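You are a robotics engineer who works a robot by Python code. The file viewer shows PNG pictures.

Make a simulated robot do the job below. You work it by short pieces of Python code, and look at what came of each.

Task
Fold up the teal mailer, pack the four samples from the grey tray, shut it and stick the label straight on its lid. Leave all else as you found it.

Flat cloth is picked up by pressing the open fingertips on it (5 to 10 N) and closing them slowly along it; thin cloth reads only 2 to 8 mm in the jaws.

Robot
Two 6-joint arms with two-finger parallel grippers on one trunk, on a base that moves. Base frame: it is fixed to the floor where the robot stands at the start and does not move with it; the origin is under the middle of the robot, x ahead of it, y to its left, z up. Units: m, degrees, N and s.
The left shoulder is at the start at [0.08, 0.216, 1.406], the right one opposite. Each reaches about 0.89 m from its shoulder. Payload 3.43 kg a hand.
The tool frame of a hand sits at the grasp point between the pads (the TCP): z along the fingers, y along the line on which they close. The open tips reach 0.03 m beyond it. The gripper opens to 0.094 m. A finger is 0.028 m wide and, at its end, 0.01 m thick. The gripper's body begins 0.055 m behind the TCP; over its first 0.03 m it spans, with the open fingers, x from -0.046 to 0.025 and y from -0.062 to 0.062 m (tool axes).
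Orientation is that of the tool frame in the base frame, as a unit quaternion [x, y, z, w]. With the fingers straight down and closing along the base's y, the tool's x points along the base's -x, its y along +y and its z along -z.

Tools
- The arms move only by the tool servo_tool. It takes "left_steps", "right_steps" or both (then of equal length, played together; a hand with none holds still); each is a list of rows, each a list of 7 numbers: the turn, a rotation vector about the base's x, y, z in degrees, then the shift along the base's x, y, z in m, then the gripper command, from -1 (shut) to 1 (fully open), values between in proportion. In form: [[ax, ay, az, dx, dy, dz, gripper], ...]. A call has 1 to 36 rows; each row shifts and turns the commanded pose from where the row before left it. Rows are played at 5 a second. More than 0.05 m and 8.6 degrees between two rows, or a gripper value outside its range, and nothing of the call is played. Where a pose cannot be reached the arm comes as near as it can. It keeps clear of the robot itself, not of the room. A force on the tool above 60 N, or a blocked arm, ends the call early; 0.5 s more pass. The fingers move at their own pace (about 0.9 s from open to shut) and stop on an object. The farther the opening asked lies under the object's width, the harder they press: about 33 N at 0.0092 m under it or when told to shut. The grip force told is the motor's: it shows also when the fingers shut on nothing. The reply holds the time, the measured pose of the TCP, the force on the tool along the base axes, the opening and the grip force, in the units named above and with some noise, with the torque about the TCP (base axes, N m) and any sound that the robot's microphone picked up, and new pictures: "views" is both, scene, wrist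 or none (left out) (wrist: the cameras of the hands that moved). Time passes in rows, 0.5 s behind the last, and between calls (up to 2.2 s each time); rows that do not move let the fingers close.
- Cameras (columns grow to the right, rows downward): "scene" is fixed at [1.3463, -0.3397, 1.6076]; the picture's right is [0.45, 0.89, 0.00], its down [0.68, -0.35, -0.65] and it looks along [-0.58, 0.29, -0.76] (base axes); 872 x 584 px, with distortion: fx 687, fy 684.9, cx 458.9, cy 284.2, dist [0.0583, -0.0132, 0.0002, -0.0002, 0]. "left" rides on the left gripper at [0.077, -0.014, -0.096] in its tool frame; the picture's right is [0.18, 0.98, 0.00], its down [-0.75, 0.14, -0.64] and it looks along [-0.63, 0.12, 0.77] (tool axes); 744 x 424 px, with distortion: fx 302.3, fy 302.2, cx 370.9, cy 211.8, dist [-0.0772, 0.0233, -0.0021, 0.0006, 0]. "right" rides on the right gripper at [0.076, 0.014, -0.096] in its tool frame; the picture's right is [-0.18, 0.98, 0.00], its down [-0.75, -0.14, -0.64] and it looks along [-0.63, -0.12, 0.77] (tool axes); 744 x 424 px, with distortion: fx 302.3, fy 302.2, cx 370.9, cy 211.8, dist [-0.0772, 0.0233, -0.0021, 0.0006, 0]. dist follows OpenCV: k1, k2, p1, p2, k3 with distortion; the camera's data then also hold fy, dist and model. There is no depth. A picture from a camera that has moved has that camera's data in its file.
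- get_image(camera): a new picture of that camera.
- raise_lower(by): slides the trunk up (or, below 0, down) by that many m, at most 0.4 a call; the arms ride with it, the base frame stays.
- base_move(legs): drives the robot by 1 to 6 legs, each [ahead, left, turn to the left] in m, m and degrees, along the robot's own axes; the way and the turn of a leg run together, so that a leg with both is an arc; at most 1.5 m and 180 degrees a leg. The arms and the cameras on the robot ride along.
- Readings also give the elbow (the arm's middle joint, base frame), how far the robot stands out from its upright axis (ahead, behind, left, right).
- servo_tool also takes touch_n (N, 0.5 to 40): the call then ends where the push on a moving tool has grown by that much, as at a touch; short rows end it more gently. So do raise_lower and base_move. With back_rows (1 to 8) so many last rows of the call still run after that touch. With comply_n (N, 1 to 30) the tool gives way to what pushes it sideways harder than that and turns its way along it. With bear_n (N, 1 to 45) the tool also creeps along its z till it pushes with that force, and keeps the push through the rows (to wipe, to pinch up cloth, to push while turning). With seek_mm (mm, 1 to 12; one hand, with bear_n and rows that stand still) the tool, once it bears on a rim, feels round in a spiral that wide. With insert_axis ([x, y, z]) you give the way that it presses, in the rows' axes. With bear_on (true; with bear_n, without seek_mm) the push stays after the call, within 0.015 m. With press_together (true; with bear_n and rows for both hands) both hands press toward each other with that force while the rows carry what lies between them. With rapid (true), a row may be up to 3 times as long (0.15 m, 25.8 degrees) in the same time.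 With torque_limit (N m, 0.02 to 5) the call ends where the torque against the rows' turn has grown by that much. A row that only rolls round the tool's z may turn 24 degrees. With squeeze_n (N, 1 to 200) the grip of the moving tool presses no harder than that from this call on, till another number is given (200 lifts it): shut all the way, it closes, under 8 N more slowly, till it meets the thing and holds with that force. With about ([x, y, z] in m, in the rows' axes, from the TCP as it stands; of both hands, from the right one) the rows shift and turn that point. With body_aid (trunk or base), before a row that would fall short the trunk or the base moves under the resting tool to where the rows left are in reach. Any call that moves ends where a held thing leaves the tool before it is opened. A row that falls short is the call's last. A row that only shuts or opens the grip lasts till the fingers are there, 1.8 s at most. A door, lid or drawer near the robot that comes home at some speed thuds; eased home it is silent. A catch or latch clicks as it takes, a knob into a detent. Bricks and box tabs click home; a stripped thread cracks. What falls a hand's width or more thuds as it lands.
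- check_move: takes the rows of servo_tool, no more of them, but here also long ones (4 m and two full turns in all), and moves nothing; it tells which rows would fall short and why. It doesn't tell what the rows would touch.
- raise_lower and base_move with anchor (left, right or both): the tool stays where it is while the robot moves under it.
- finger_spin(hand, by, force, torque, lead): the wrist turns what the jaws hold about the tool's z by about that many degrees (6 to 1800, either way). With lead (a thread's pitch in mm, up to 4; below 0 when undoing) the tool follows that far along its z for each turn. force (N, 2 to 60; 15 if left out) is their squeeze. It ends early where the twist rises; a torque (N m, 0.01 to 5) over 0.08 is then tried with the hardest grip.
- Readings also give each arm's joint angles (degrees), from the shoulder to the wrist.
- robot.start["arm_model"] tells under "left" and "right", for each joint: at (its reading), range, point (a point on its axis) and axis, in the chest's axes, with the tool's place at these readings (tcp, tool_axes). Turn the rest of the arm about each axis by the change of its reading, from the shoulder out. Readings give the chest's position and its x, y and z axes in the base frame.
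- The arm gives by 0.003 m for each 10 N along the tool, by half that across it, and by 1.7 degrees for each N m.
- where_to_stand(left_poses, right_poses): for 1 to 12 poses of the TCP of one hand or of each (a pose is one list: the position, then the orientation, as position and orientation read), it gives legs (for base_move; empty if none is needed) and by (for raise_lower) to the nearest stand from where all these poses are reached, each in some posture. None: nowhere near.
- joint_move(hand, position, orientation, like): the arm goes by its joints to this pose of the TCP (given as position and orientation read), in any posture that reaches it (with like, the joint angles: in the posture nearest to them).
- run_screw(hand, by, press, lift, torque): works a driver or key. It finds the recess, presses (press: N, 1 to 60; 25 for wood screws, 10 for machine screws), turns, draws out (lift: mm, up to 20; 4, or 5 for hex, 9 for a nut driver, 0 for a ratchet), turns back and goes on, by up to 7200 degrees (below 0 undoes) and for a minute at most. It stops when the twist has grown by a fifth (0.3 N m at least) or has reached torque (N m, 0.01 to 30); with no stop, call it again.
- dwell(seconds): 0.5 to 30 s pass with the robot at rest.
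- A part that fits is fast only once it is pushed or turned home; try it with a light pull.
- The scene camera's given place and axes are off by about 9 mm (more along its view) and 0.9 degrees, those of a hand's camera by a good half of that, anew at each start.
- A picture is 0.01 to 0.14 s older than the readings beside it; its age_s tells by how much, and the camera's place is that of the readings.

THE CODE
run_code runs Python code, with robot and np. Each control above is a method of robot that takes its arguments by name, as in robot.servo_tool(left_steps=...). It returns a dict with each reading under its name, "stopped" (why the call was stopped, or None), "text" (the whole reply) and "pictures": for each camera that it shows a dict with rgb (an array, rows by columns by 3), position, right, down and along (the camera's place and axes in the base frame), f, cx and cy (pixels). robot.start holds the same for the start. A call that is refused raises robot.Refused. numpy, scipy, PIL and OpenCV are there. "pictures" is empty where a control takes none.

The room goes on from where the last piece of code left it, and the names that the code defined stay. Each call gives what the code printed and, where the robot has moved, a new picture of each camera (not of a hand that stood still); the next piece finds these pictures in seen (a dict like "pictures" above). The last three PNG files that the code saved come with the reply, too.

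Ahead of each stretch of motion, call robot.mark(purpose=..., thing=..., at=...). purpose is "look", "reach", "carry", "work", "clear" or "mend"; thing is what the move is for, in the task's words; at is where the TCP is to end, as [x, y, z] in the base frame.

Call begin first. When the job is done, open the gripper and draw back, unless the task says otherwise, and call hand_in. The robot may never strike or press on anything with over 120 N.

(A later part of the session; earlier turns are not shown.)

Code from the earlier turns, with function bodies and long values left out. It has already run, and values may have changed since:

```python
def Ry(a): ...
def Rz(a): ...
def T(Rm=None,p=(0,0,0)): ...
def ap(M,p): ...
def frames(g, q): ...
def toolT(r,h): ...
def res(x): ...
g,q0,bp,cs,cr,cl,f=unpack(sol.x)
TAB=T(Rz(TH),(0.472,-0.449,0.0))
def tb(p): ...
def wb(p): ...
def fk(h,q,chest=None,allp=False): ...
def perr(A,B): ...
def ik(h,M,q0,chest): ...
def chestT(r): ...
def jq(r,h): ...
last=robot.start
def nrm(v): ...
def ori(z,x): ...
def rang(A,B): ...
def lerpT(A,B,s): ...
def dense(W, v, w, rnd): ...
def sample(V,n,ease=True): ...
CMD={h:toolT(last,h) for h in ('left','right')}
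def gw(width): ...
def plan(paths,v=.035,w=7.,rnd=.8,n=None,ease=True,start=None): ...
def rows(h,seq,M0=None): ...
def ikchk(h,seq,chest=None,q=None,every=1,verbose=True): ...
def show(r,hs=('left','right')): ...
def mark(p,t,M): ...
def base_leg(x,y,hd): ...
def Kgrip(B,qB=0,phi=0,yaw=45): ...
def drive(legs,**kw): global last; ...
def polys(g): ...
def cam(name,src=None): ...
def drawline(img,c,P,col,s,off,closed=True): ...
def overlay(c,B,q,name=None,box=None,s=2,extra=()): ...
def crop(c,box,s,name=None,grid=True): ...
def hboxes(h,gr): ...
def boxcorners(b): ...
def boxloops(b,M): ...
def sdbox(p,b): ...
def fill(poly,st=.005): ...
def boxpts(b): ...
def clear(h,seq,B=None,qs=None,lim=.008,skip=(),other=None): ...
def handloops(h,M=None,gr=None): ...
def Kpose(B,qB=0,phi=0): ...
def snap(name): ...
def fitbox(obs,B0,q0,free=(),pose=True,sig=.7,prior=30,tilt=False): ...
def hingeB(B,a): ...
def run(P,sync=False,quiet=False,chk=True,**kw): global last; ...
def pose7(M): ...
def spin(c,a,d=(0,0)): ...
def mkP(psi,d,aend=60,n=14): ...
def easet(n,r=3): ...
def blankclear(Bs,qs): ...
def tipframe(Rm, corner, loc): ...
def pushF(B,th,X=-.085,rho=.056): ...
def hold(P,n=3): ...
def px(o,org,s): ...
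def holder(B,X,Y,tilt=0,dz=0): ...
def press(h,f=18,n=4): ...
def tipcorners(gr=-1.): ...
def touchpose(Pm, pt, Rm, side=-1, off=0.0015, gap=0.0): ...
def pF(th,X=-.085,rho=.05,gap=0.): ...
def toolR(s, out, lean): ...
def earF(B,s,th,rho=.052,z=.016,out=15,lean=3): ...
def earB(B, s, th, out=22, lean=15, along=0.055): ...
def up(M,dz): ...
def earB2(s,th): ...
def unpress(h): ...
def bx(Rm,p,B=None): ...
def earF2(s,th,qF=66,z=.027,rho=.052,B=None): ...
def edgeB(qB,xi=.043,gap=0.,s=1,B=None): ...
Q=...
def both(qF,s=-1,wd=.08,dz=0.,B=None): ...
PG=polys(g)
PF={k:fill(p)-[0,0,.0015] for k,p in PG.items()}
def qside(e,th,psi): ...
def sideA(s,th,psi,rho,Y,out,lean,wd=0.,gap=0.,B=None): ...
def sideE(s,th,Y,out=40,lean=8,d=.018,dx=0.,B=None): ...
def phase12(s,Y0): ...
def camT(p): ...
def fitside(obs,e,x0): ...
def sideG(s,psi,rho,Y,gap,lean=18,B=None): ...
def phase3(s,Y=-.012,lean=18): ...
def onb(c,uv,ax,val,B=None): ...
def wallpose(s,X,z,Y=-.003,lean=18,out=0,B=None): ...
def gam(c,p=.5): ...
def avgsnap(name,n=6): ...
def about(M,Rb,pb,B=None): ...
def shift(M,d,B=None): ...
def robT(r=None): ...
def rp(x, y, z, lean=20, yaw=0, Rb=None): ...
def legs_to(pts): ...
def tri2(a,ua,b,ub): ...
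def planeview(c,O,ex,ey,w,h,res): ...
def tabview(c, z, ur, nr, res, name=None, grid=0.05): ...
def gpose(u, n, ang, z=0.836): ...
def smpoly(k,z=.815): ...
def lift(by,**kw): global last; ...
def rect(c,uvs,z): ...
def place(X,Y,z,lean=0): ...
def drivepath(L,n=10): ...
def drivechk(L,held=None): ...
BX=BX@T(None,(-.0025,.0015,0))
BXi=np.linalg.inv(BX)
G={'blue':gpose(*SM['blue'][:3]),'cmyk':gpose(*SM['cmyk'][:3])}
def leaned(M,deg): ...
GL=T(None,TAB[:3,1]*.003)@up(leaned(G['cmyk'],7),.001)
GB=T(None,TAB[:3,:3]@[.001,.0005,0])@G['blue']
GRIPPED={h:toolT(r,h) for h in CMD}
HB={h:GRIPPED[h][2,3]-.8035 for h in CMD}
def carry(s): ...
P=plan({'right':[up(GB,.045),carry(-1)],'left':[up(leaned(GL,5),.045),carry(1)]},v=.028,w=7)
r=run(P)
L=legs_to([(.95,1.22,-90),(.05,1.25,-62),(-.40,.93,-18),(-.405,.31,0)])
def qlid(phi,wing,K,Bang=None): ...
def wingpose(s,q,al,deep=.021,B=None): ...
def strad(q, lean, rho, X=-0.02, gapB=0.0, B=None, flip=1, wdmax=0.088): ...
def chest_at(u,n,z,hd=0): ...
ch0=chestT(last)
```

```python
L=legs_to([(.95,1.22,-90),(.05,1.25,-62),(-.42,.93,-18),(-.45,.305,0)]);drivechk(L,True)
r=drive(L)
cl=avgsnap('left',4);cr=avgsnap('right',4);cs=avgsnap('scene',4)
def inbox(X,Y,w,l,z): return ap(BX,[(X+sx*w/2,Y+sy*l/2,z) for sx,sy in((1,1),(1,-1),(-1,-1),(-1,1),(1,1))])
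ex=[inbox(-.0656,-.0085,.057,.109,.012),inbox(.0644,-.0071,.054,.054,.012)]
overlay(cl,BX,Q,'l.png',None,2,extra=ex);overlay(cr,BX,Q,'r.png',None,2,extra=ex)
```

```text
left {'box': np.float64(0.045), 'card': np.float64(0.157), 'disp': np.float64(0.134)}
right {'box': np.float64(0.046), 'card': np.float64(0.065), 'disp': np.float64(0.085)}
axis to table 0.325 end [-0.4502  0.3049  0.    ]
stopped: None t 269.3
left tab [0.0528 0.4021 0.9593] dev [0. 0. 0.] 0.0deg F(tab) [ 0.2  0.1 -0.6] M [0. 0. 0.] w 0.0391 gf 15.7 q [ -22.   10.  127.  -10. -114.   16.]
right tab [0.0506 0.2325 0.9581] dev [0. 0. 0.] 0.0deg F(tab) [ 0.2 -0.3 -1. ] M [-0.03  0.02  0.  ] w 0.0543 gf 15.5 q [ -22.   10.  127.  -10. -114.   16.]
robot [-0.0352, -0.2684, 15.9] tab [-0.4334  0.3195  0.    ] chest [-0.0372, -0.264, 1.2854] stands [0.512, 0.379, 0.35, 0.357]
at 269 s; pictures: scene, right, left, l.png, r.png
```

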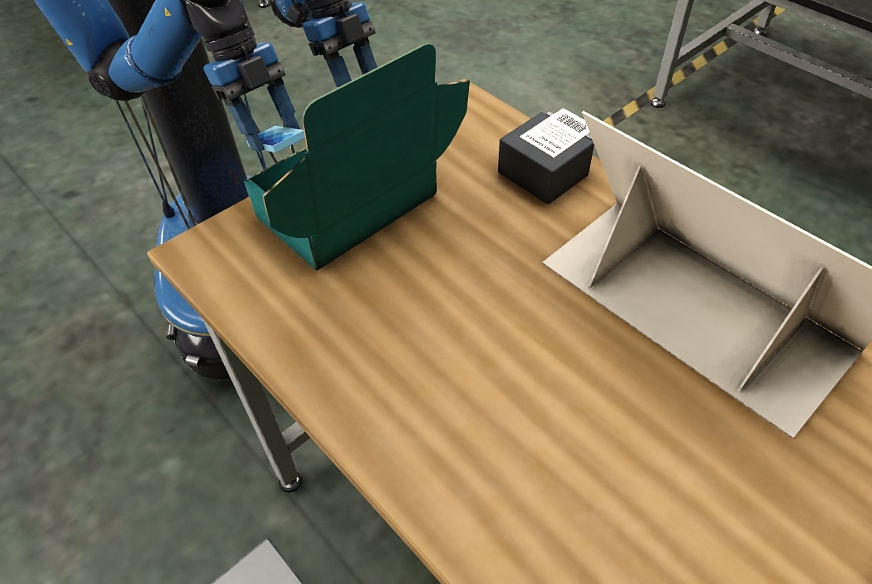

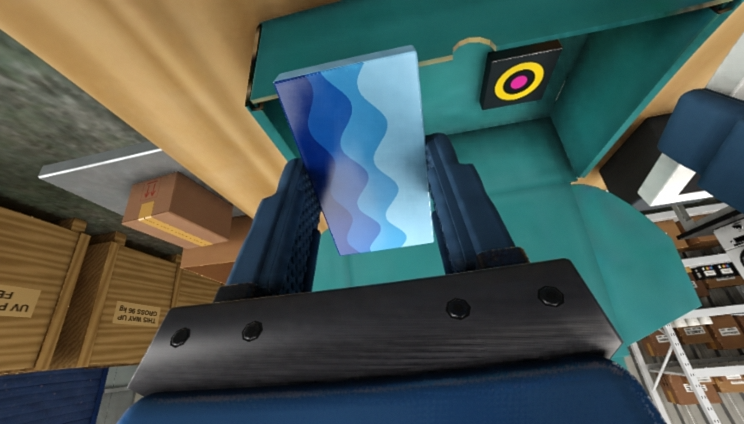

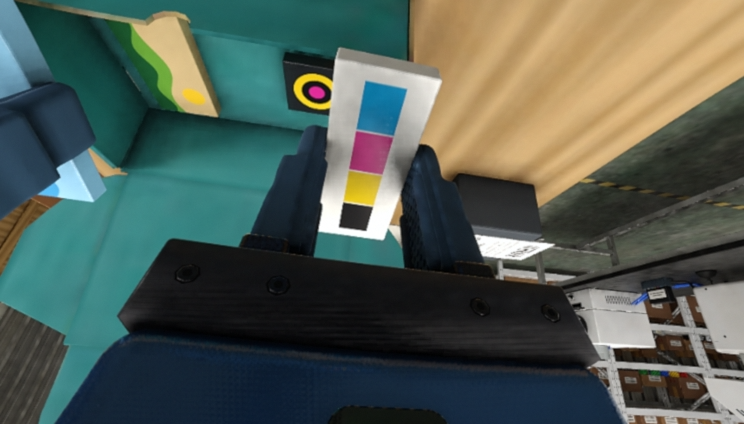

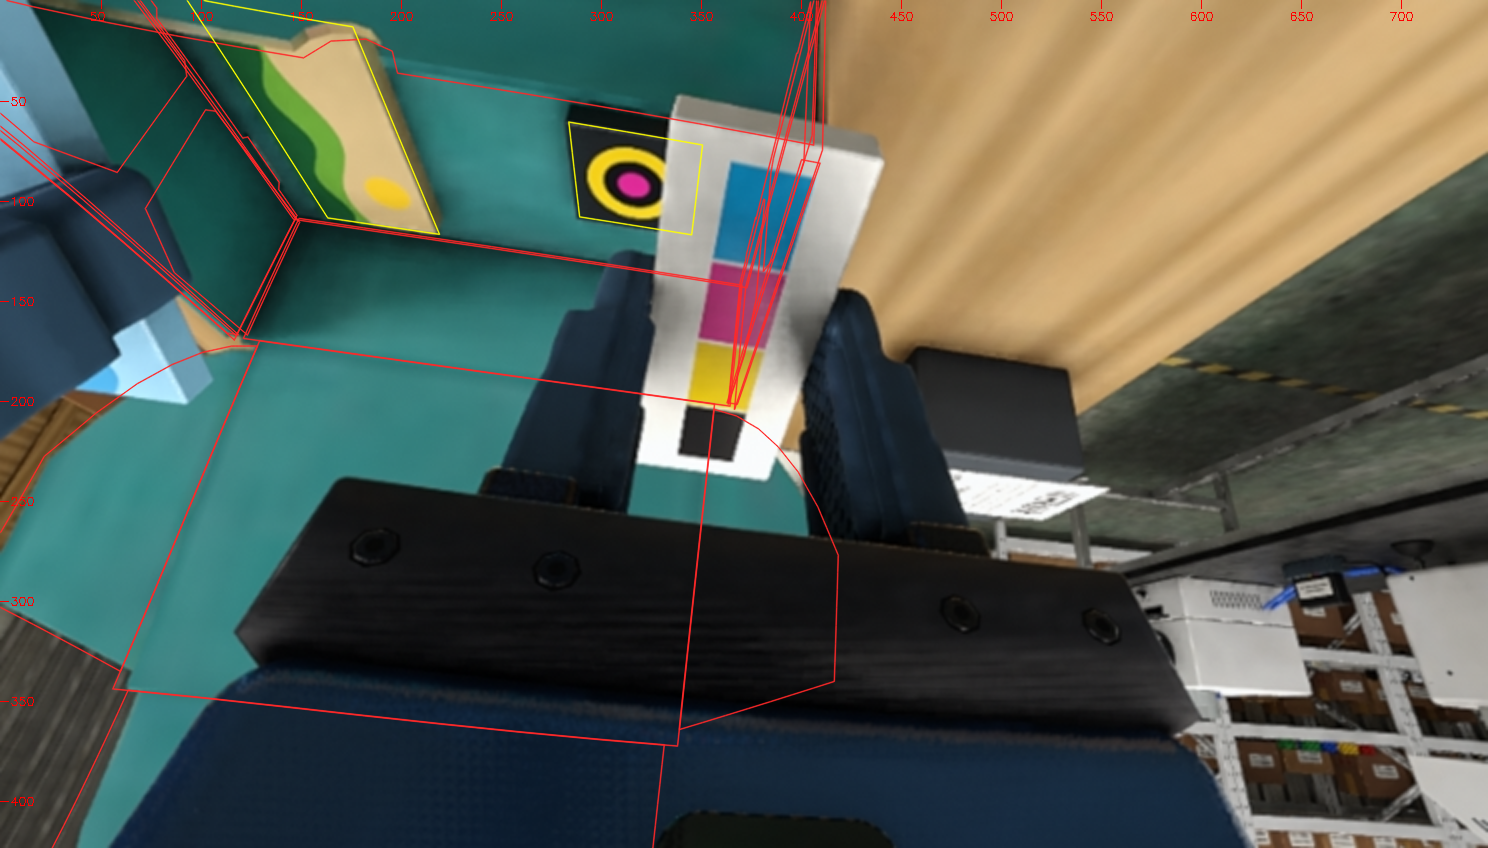

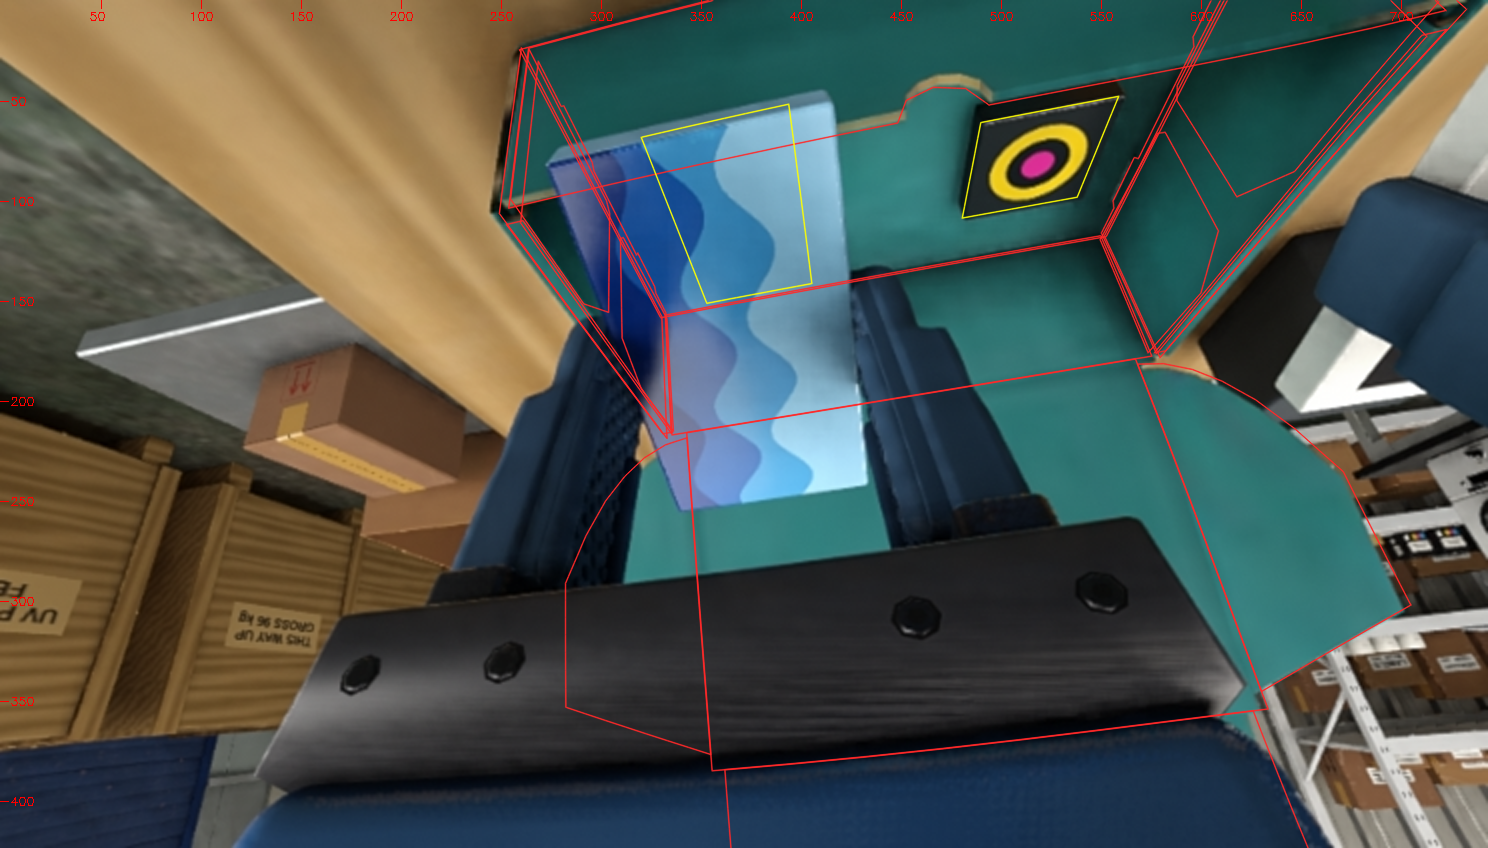

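```python
X,Y=-.0652,-.0085;zb=.0115+HB['right']
P=plan({'right':[place(X,.012,.128,15),place(X,Y,.085,5),place(X,Y,zb+.010,0),place(X,Y,zb,0)]},v=.022,w=6)
clear('right',[(M,gw(.062)) for M,_ in P['right']],BX,Q,lim=.008,other=(CMD['left'],gw(.04)));ikchk('right',P['right'])
def heldclear(seq,l,w,hb,lean=0):
    F=frames(g,Q);bp=np.vstack([ap(BX@F[k],p) for k,p in PF.items() if k!='base']);b=np.array([(-l/2,l/2),(-w/2,w/2),(hb-.012,hb)])
    print('held clear',np.round([sdbox(ap(np.linalg.inv(M@T(Ry(lean))),bp),b).min() for M,_ in seq],3))
heldclear(P['right'],.1,.054,HB['right'])
mark('carry','blue sample',P['right'][-1][0])
r=run(P);print((BXi@toolT(r,'right'))[:3,3],zb)
```

```text
right close: fin-/In 6@9, fin-/Tn 7@9
right maxerr mm 0.0@2 min [ -22.   11.   81.   -9. -114.   13.] max [ -15.   28.  125.    0. -109.   16.] end [ -15.   28.   81.    0. -109.   13.] jump 7
held clear [0.036 0.028 0.017 0.02  0.027 0.027 0.027 0.026 0.026 0.026]
stopped: None t 271.5
left tab [0.0525 0.402  0.9584] dev [-0.2 -0.1 -0.9] 0.1deg F(tab) [-0.7  0.2 -1.3] M [ 0.01  0.02 -0.01] w 0.0391 gf 16.1 q [ -22.   10.  127.  -10. -114.   16.]
right tab [0.1432 0.2284 0.8488] dev [-1.4 -1.2  1.1] 0.2deg F(tab) [0.2 0.4 0. ] M [-0.04  0.01 -0.01] w 0.0543 gf 16.3 q [ -15.   28.   81.    0. -109.   14.]
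  | right joints allow a turn about the tool's z of: [150.0, -180.0]
[-0.0664 -0.0071  0.0466] 0.04550000000000003
at 272 s; pictures: scene, right
```

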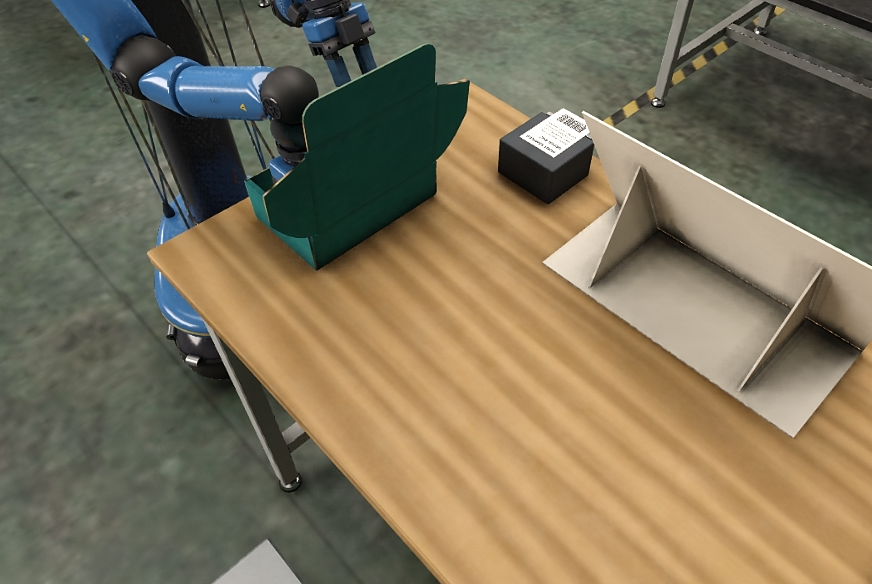

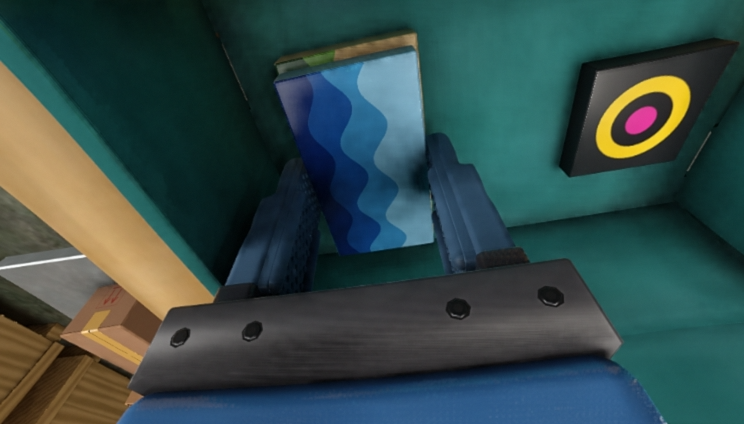

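```python
M0=up(CMD['right'],-.0015);wd=gw(.062)
RW=BX@T(Rz(35)@toolR(-1,8,22),(-.185,0.0,.165))
PR=[(M0,-1.)]+[(M0,wd)]*3+plan({'right':[place(X,Y,.07,3),(place(X-.005,0,.135,15),wd),(RW,gw(.04))]},n=11,start={'right':(M0,wd)})['right']
zc=HB['left']+.0008
PLf=plan({'left':[place(.02,.015,.135,19),place(0.,-.003,.085,10),place(0.,-.003,zc+.014,7)]},n=13)['left']
n0=8
PLf=[(CMD['left'],-1.)]*n0+PLf;PR=PR+[PR[-1]]*(len(PLf)-len(PR))
clear('right',PR,BX,Q,lim=.005,other=[(M,gw(.04)) for M,_ in PLf]);clear('left',[(M,gw(.04)) for M,_ in PLf],BX,Q);ikchk('right',PR);ikchk('left',PLf)
heldclear(PLf[n0:],.11,.04,HB['left'],7)
mark('carry','colour-strip sample',place(0.,-.003,zc,7))
r=run({'right':PR,'left':PLf});print((BXi@toolT(r,'left'))[:3,3],zc)
cl=snap('left');overlay(cl,BX,Q,'l.png',None,2,extra=ex)
```

```text
right close: fin-/In 5@5
left close: none
right maxerr mm 8.9@20 min [ -15.   23.   80.   -2. -115.  -28.] max [   7.   29.  108.   23. -108.   14.] end [   7.   24.  106.   23. -115.  -28.] jump 7
left maxerr mm 0.0@14 min [ -27.   11.   78.  -10. -114.   16.] max [ -22.   30.  127.   -3. -102.   27.] end [ -27.   30.   78.   -3. -102.   27.] jump 5
held clear [0.041 0.038 0.033 0.027 0.022 0.019 0.021 0.024 0.028 0.029 0.028 0.027 0.027]
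NOT RUN: right hand would fall short: row 13, 15 (row 13: joint 5 at its end (1 is at the shoulder); short by 0.011 m and 3.0 degrees; the last pose is in reach with the trunk moved by 0.05 m; with body_aid the robot looks for a place from which the rows are in reach)
Traceback (most recent call last):
  File "code118", line 11, in <module>
    r=run({'right':PR,'left':PLf});print((BXi@toolT(r,'left'))[:3,3],zc)
  File "code22", line 9, in run
    if 'every row is in reach' not in c or 'short' in c: print('NOT RUN:',c);raise RuntimeError('check failed')
                                                                             ^^^^^^^^^^^^^^^^^^^^^^^^^^^^^^^^^^
RuntimeError: check failed
at 272 s; pictures: scene
```

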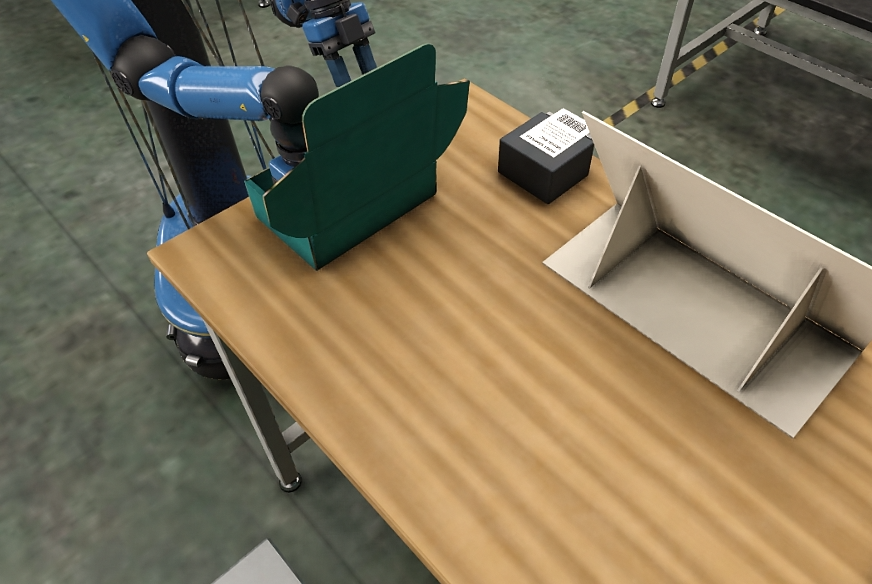

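```python
RW=BX@T(Rz(22)@toolR(-1,0,28),(-.18,-0.005,.155))
PR=[(M0,-1.)]+[(M0,wd)]*3+plan({'right':[place(X,Y,.07,4),(place(X-.005,0,.13,17),wd),(RW,gw(.04))]},n=11,start={'right':(M0,wd)})['right']
PR=PR+[PR[-1]]*(len(PLf)-len(PR))
clear('right',PR,BX,Q,lim=.005,other=[(M,gw(.04)) for M,_ in PLf]);ikchk('right',PR)
r=run({'right':PR,'left':PLf});print((BXi@toolT(r,'left'))[:3,3],zc)
cl=snap('left');overlay(cl,BX,Q,'l.png',None,2,extra=ex)
```

```text
right close: fin-/In 4@6
right maxerr mm 0.0@13 min [ -15.   19.   80.   -3. -110.  -20.] max [   3.   29.  113.   12. -106.   14.] end [   3.   19.  113.   12. -106.  -20.] jump 7
stopped: None t 276.5
left tab [0.1376 0.2942 0.8474] dev [-1.1 -0.6 -1.7] 0.2deg F(tab) [ 0.1 -0.2 -1. ] M [0.02 0.03 0.04] w 0.0391 gf 15.6 q [ -27.   29.   78.   -3. -102.   27.]
right tab [0.1412 0.1145 0.9582] dev [-0.4 -0.3  1. ] 0.3deg F(tab) [0.4 0.6 0.2] M [-0.01 -0.01  0.01] w 0.04 gf 0.0 q [   3.   18.  113.   13. -106.  -20.]
  | left joints allow a turn about the tool's z of: [200.0, -140.0]
  | right joints allow a turn about the tool's z of: [190.0, -150.0]
[-0.0006 -0.0019  0.0452] 0.03290000000000002
at 277 s; pictures: scene, right, left, l.png
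```

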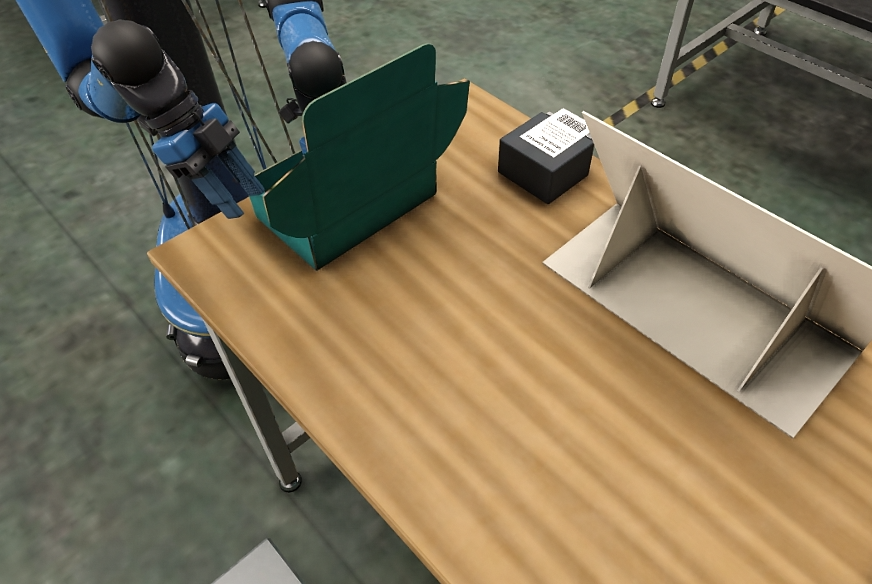

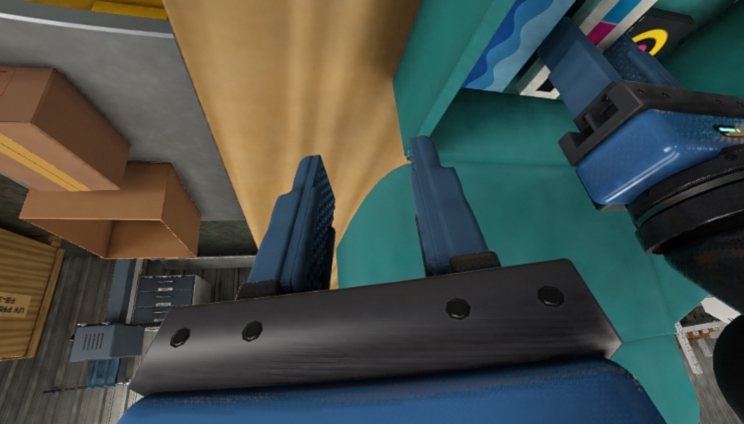

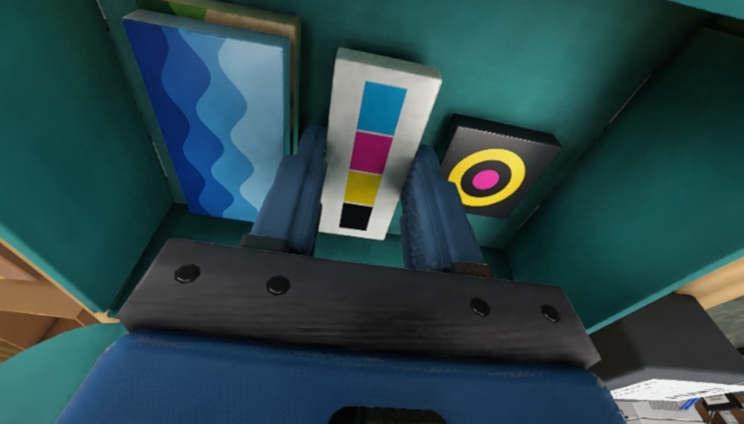

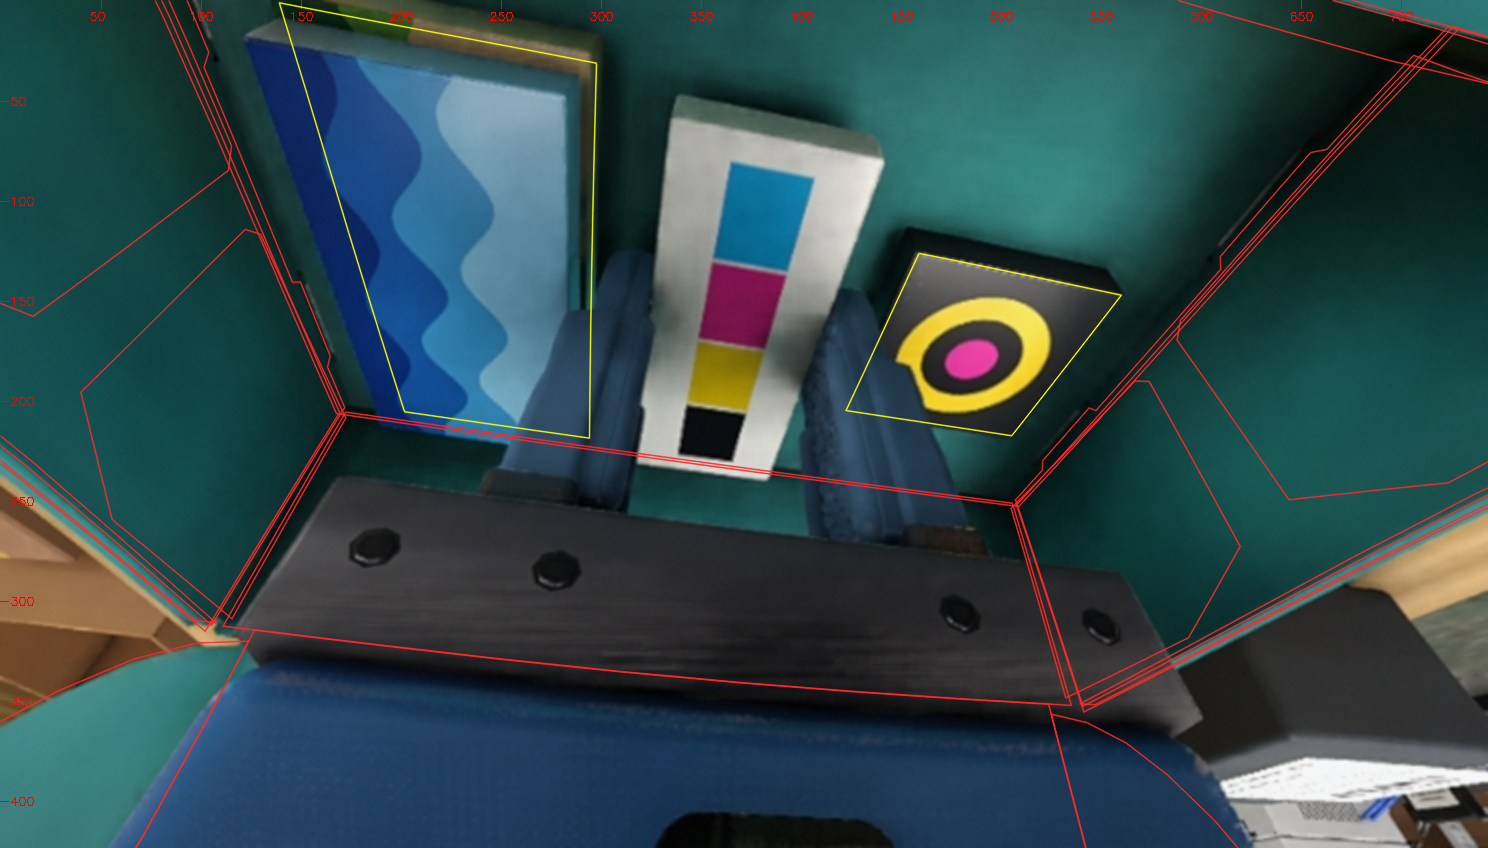

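```python
CMD['left']=lerpT(CMD['left'],toolT(last,'left'),.7)
M=place(0.0,-.003,zc,7)
P=plan({'left':[M]},n=3);P['left']+=[(M,-1.)]+[(M,gw(.0455))]*2
r=run(P);print((BXi@toolT(r,'left'))[:3,3],zc)
assert r['left_gripper_width']>.043
mark('clear','colour-strip sample',up(M,.125))
lift(.125)
cl=avgsnap('left',4);cr=avgsnap('right',4);cs=avgsnap('scene',4);IN2l=cl
overlay(cl,BX,Q,'l.png',None,2);overlay(cr,BX,Q,'r.png',None,2);overlay(cs,BX,Q,'s.png',(220,20,500,290),4)
```

```text
stopped: None t 278.7
left tab [0.1374 0.2946 0.835 ] dev [-1.3 -0.2 -0.1] 0.3deg F(tab) [-0.1 -0.6 -0.1] M [0.03 0.   0.  ] w 0.0454 gf 0.1 q [ -27.   29.   77.   -4. -100.   27.]
right tab [0.1413 0.1144 0.9581] dev [-0.4 -0.3  0.9] 0.3deg F(tab) [ 0.7 -1.1  0.3] M [ 0.01  0.01 -0.01] w 0.04 gf 0.1 q [   3.   18.  113.   13. -106.  -20.]
  | left_mean force: [-0.15, -0.24, 0.42]
  | right_mean force: [0.07, 0.06, 0.19]
  | left joints allow a turn about the tool's z of: [200.0, -140.0]
[-0.0002 -0.0017  0.0328] 0.03290000000000002
chest [-0.0376, -0.2657, 1.4098] None
at 281 s; pictures: scene, right, left, l.png, r.png, s.png
```

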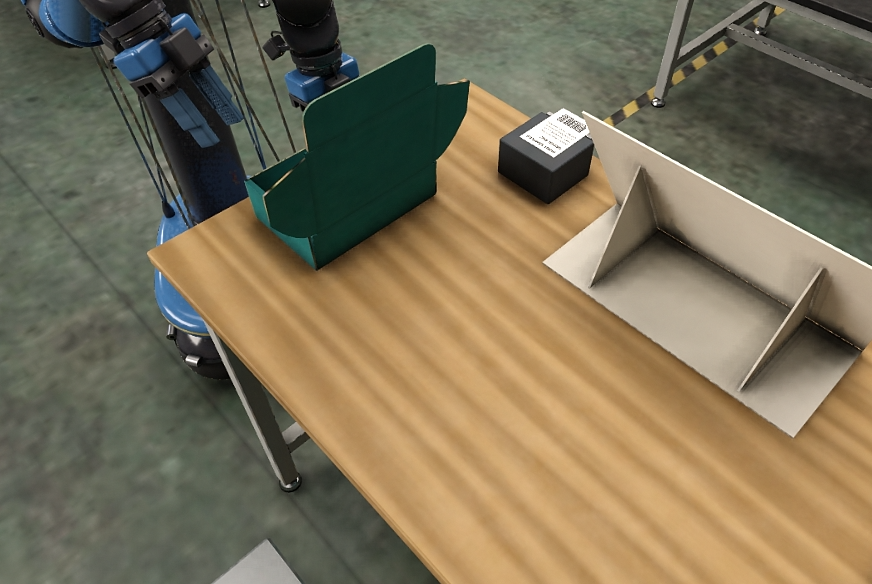

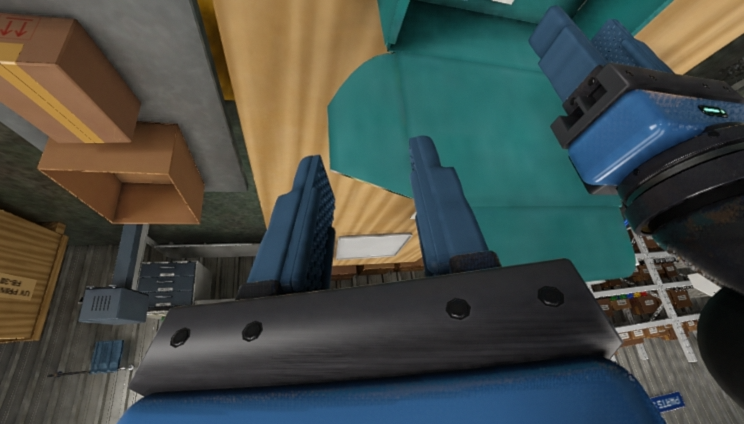

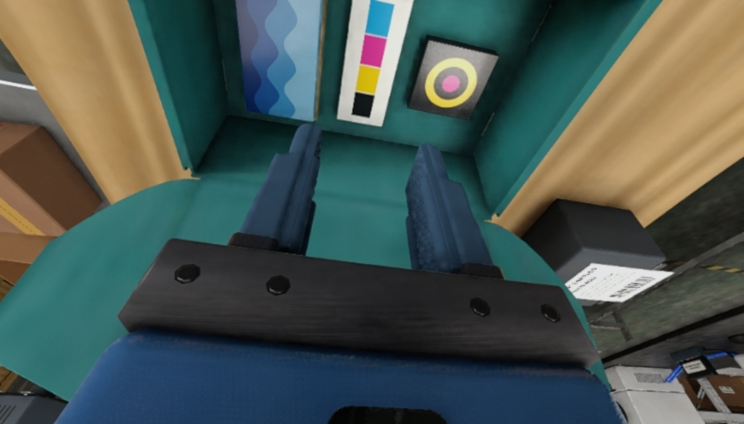

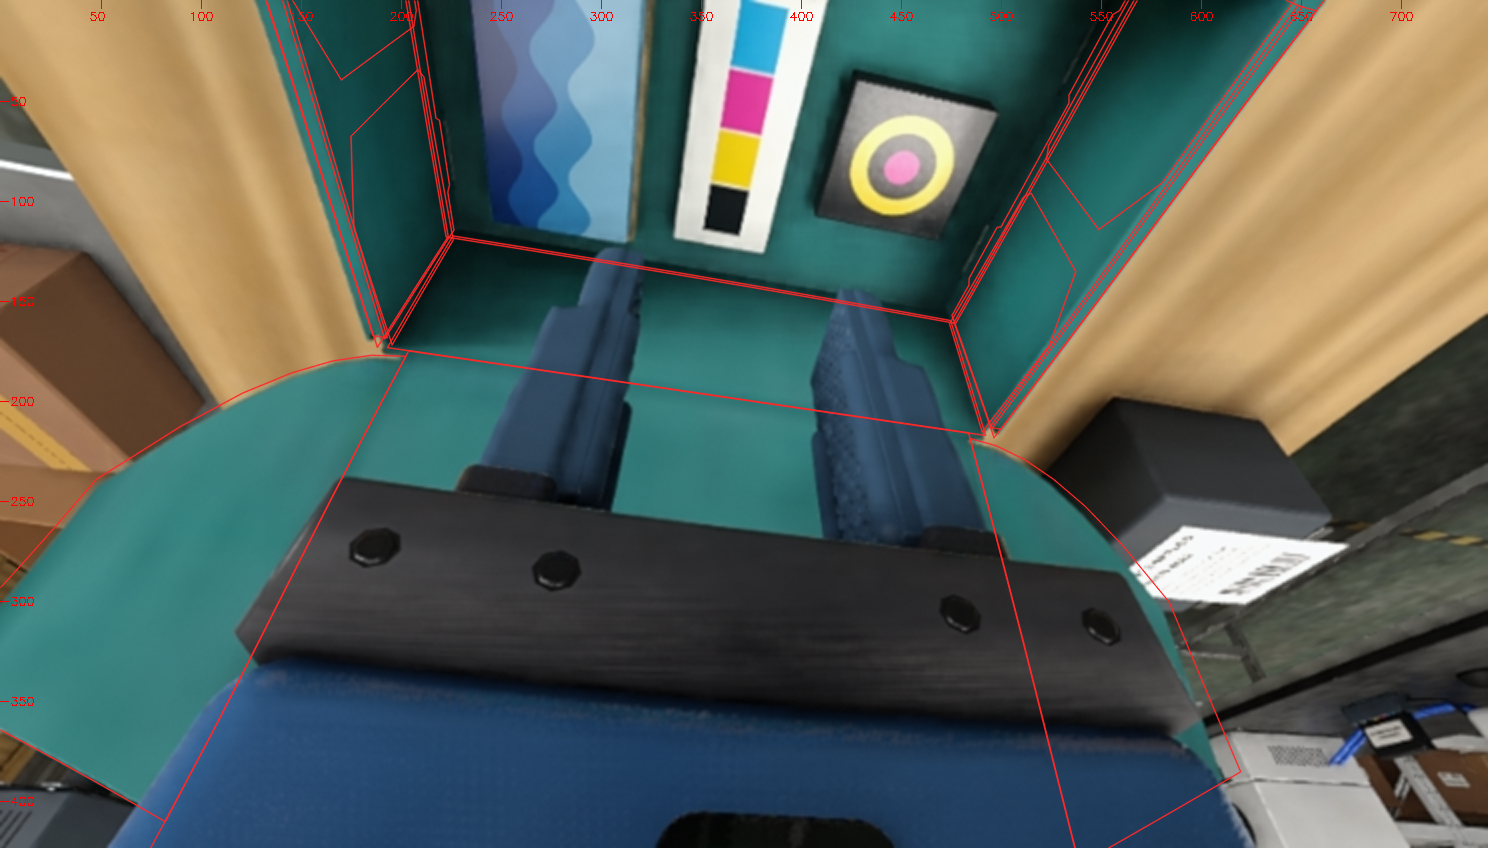

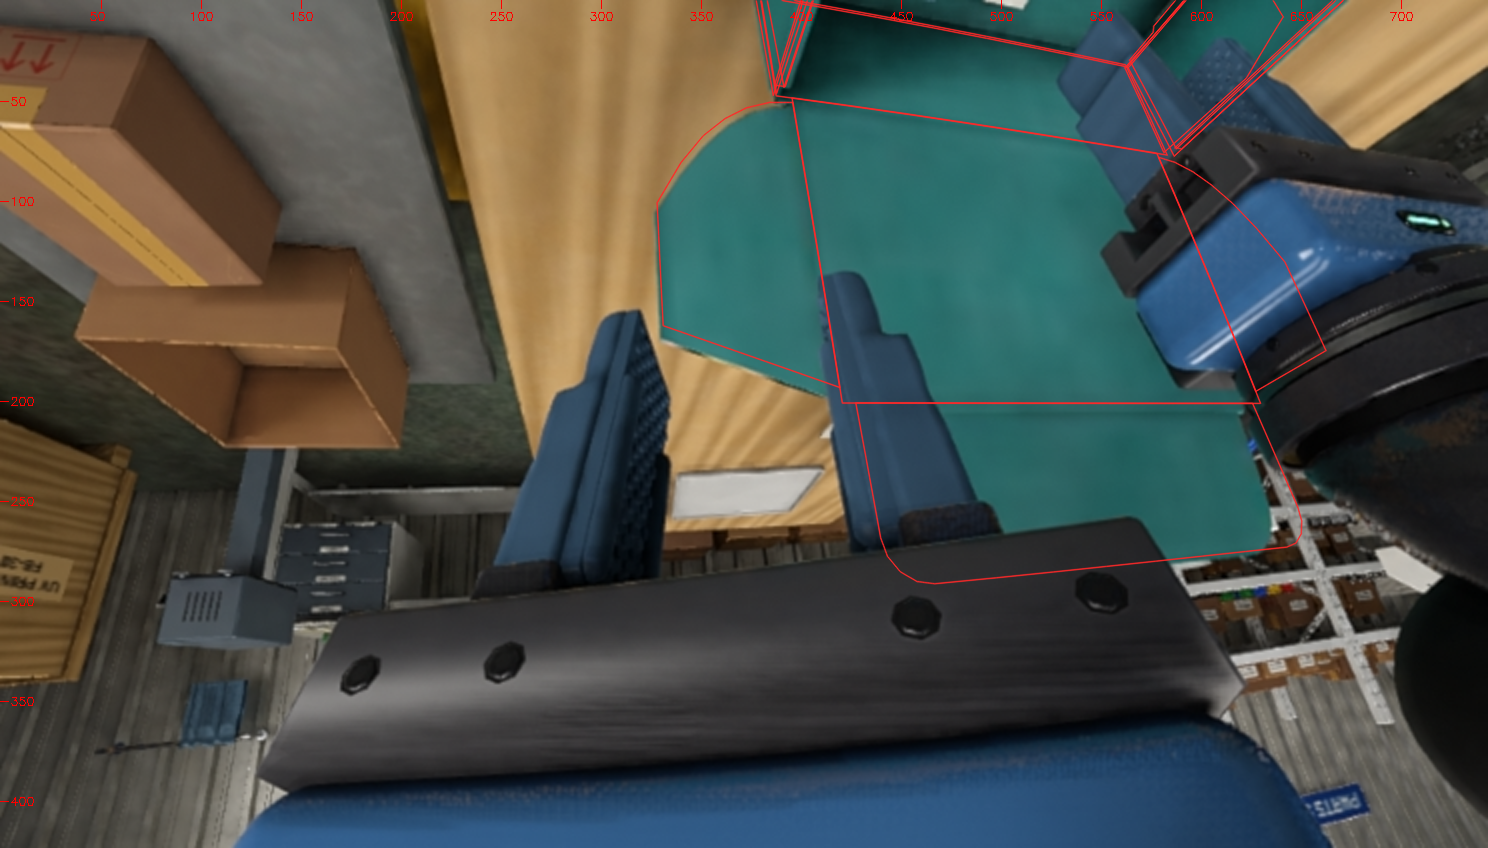

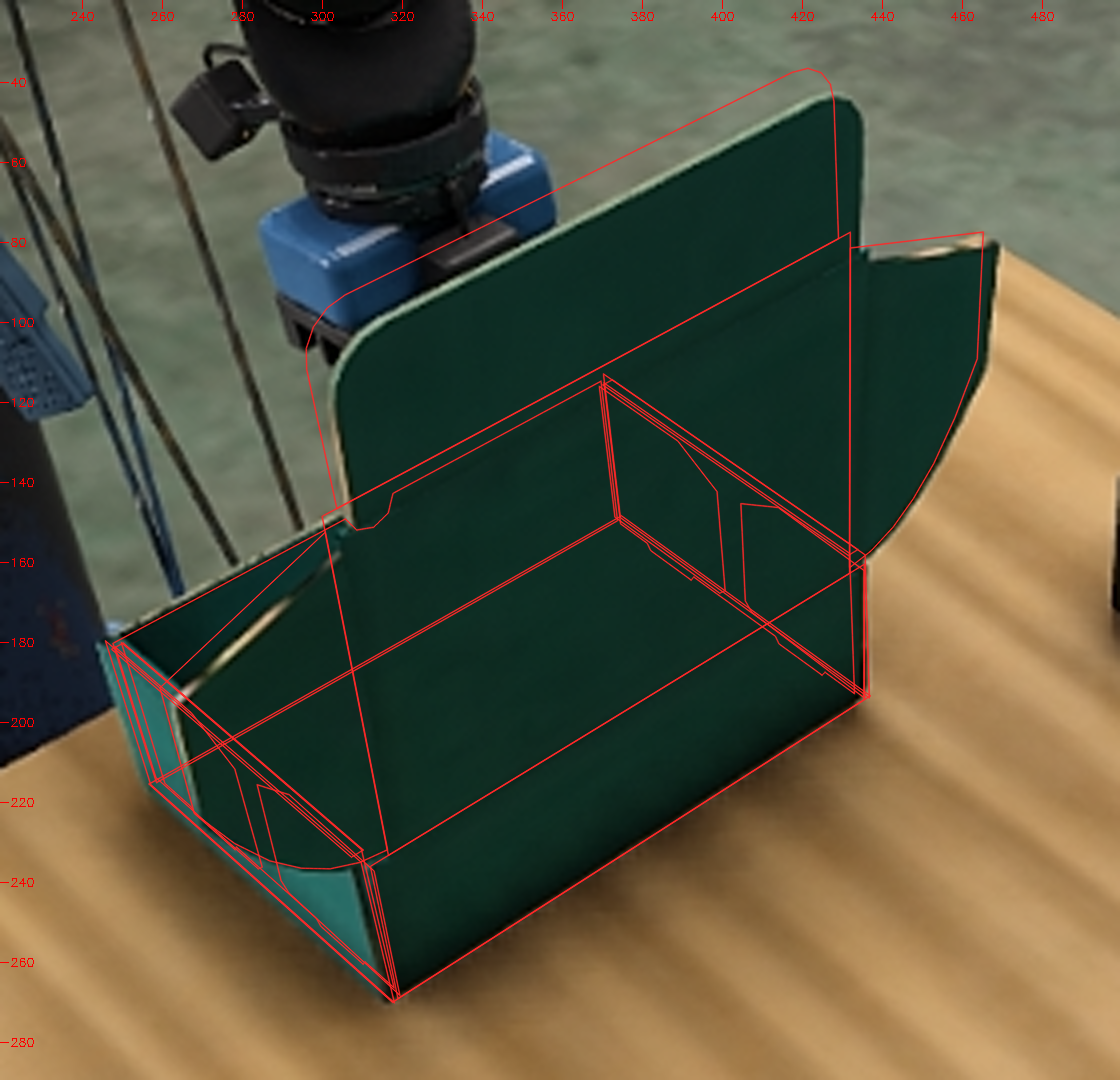

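```python
obs=[(cs,{'Wn_tf':(262.5,192.5),'Wf_tf':(468,80.3),'Wf_rf':(435.5,83.5),'cutnB':(318.5,268.5),'cutfB':(434.5,192.5)}),
     (cr,{'Wn_tf':(330,169),'Wn_tb':(327.3,106),'Krf':(621,205.5),'Wn_rb':(396,52.5)}),
     (cl,{'Wn_rb':(200,179),'Wf_rb':(485,220)})]
B2,q2=fitbox(obs,BX,Q,free=('B','L'),pose=(.001,.001,.3))
q2['K']=0.5
overlay(cs,B2,q2,'s.png',(220,20,500,290),4);overlay(cr,B2,q2,'r.png',None,2)
```

```text
shift [-0.3  1.5] yaw 0.24 | tab [0.1342 0.2944 0.8022] 90.53 {'B': 86.8, 'L': -1.7} res [ 0.2  1.7 -0.  -1.3 -0.1  0.1  0.3  0.3  0.5  1.3  0.2 -1.7  0.3 -1.  -1.9 -1.4 -0.4 -0.2  2.6  0.4 -0.6 -0.5]
at 281 s; pictures: s.png, r.png
```

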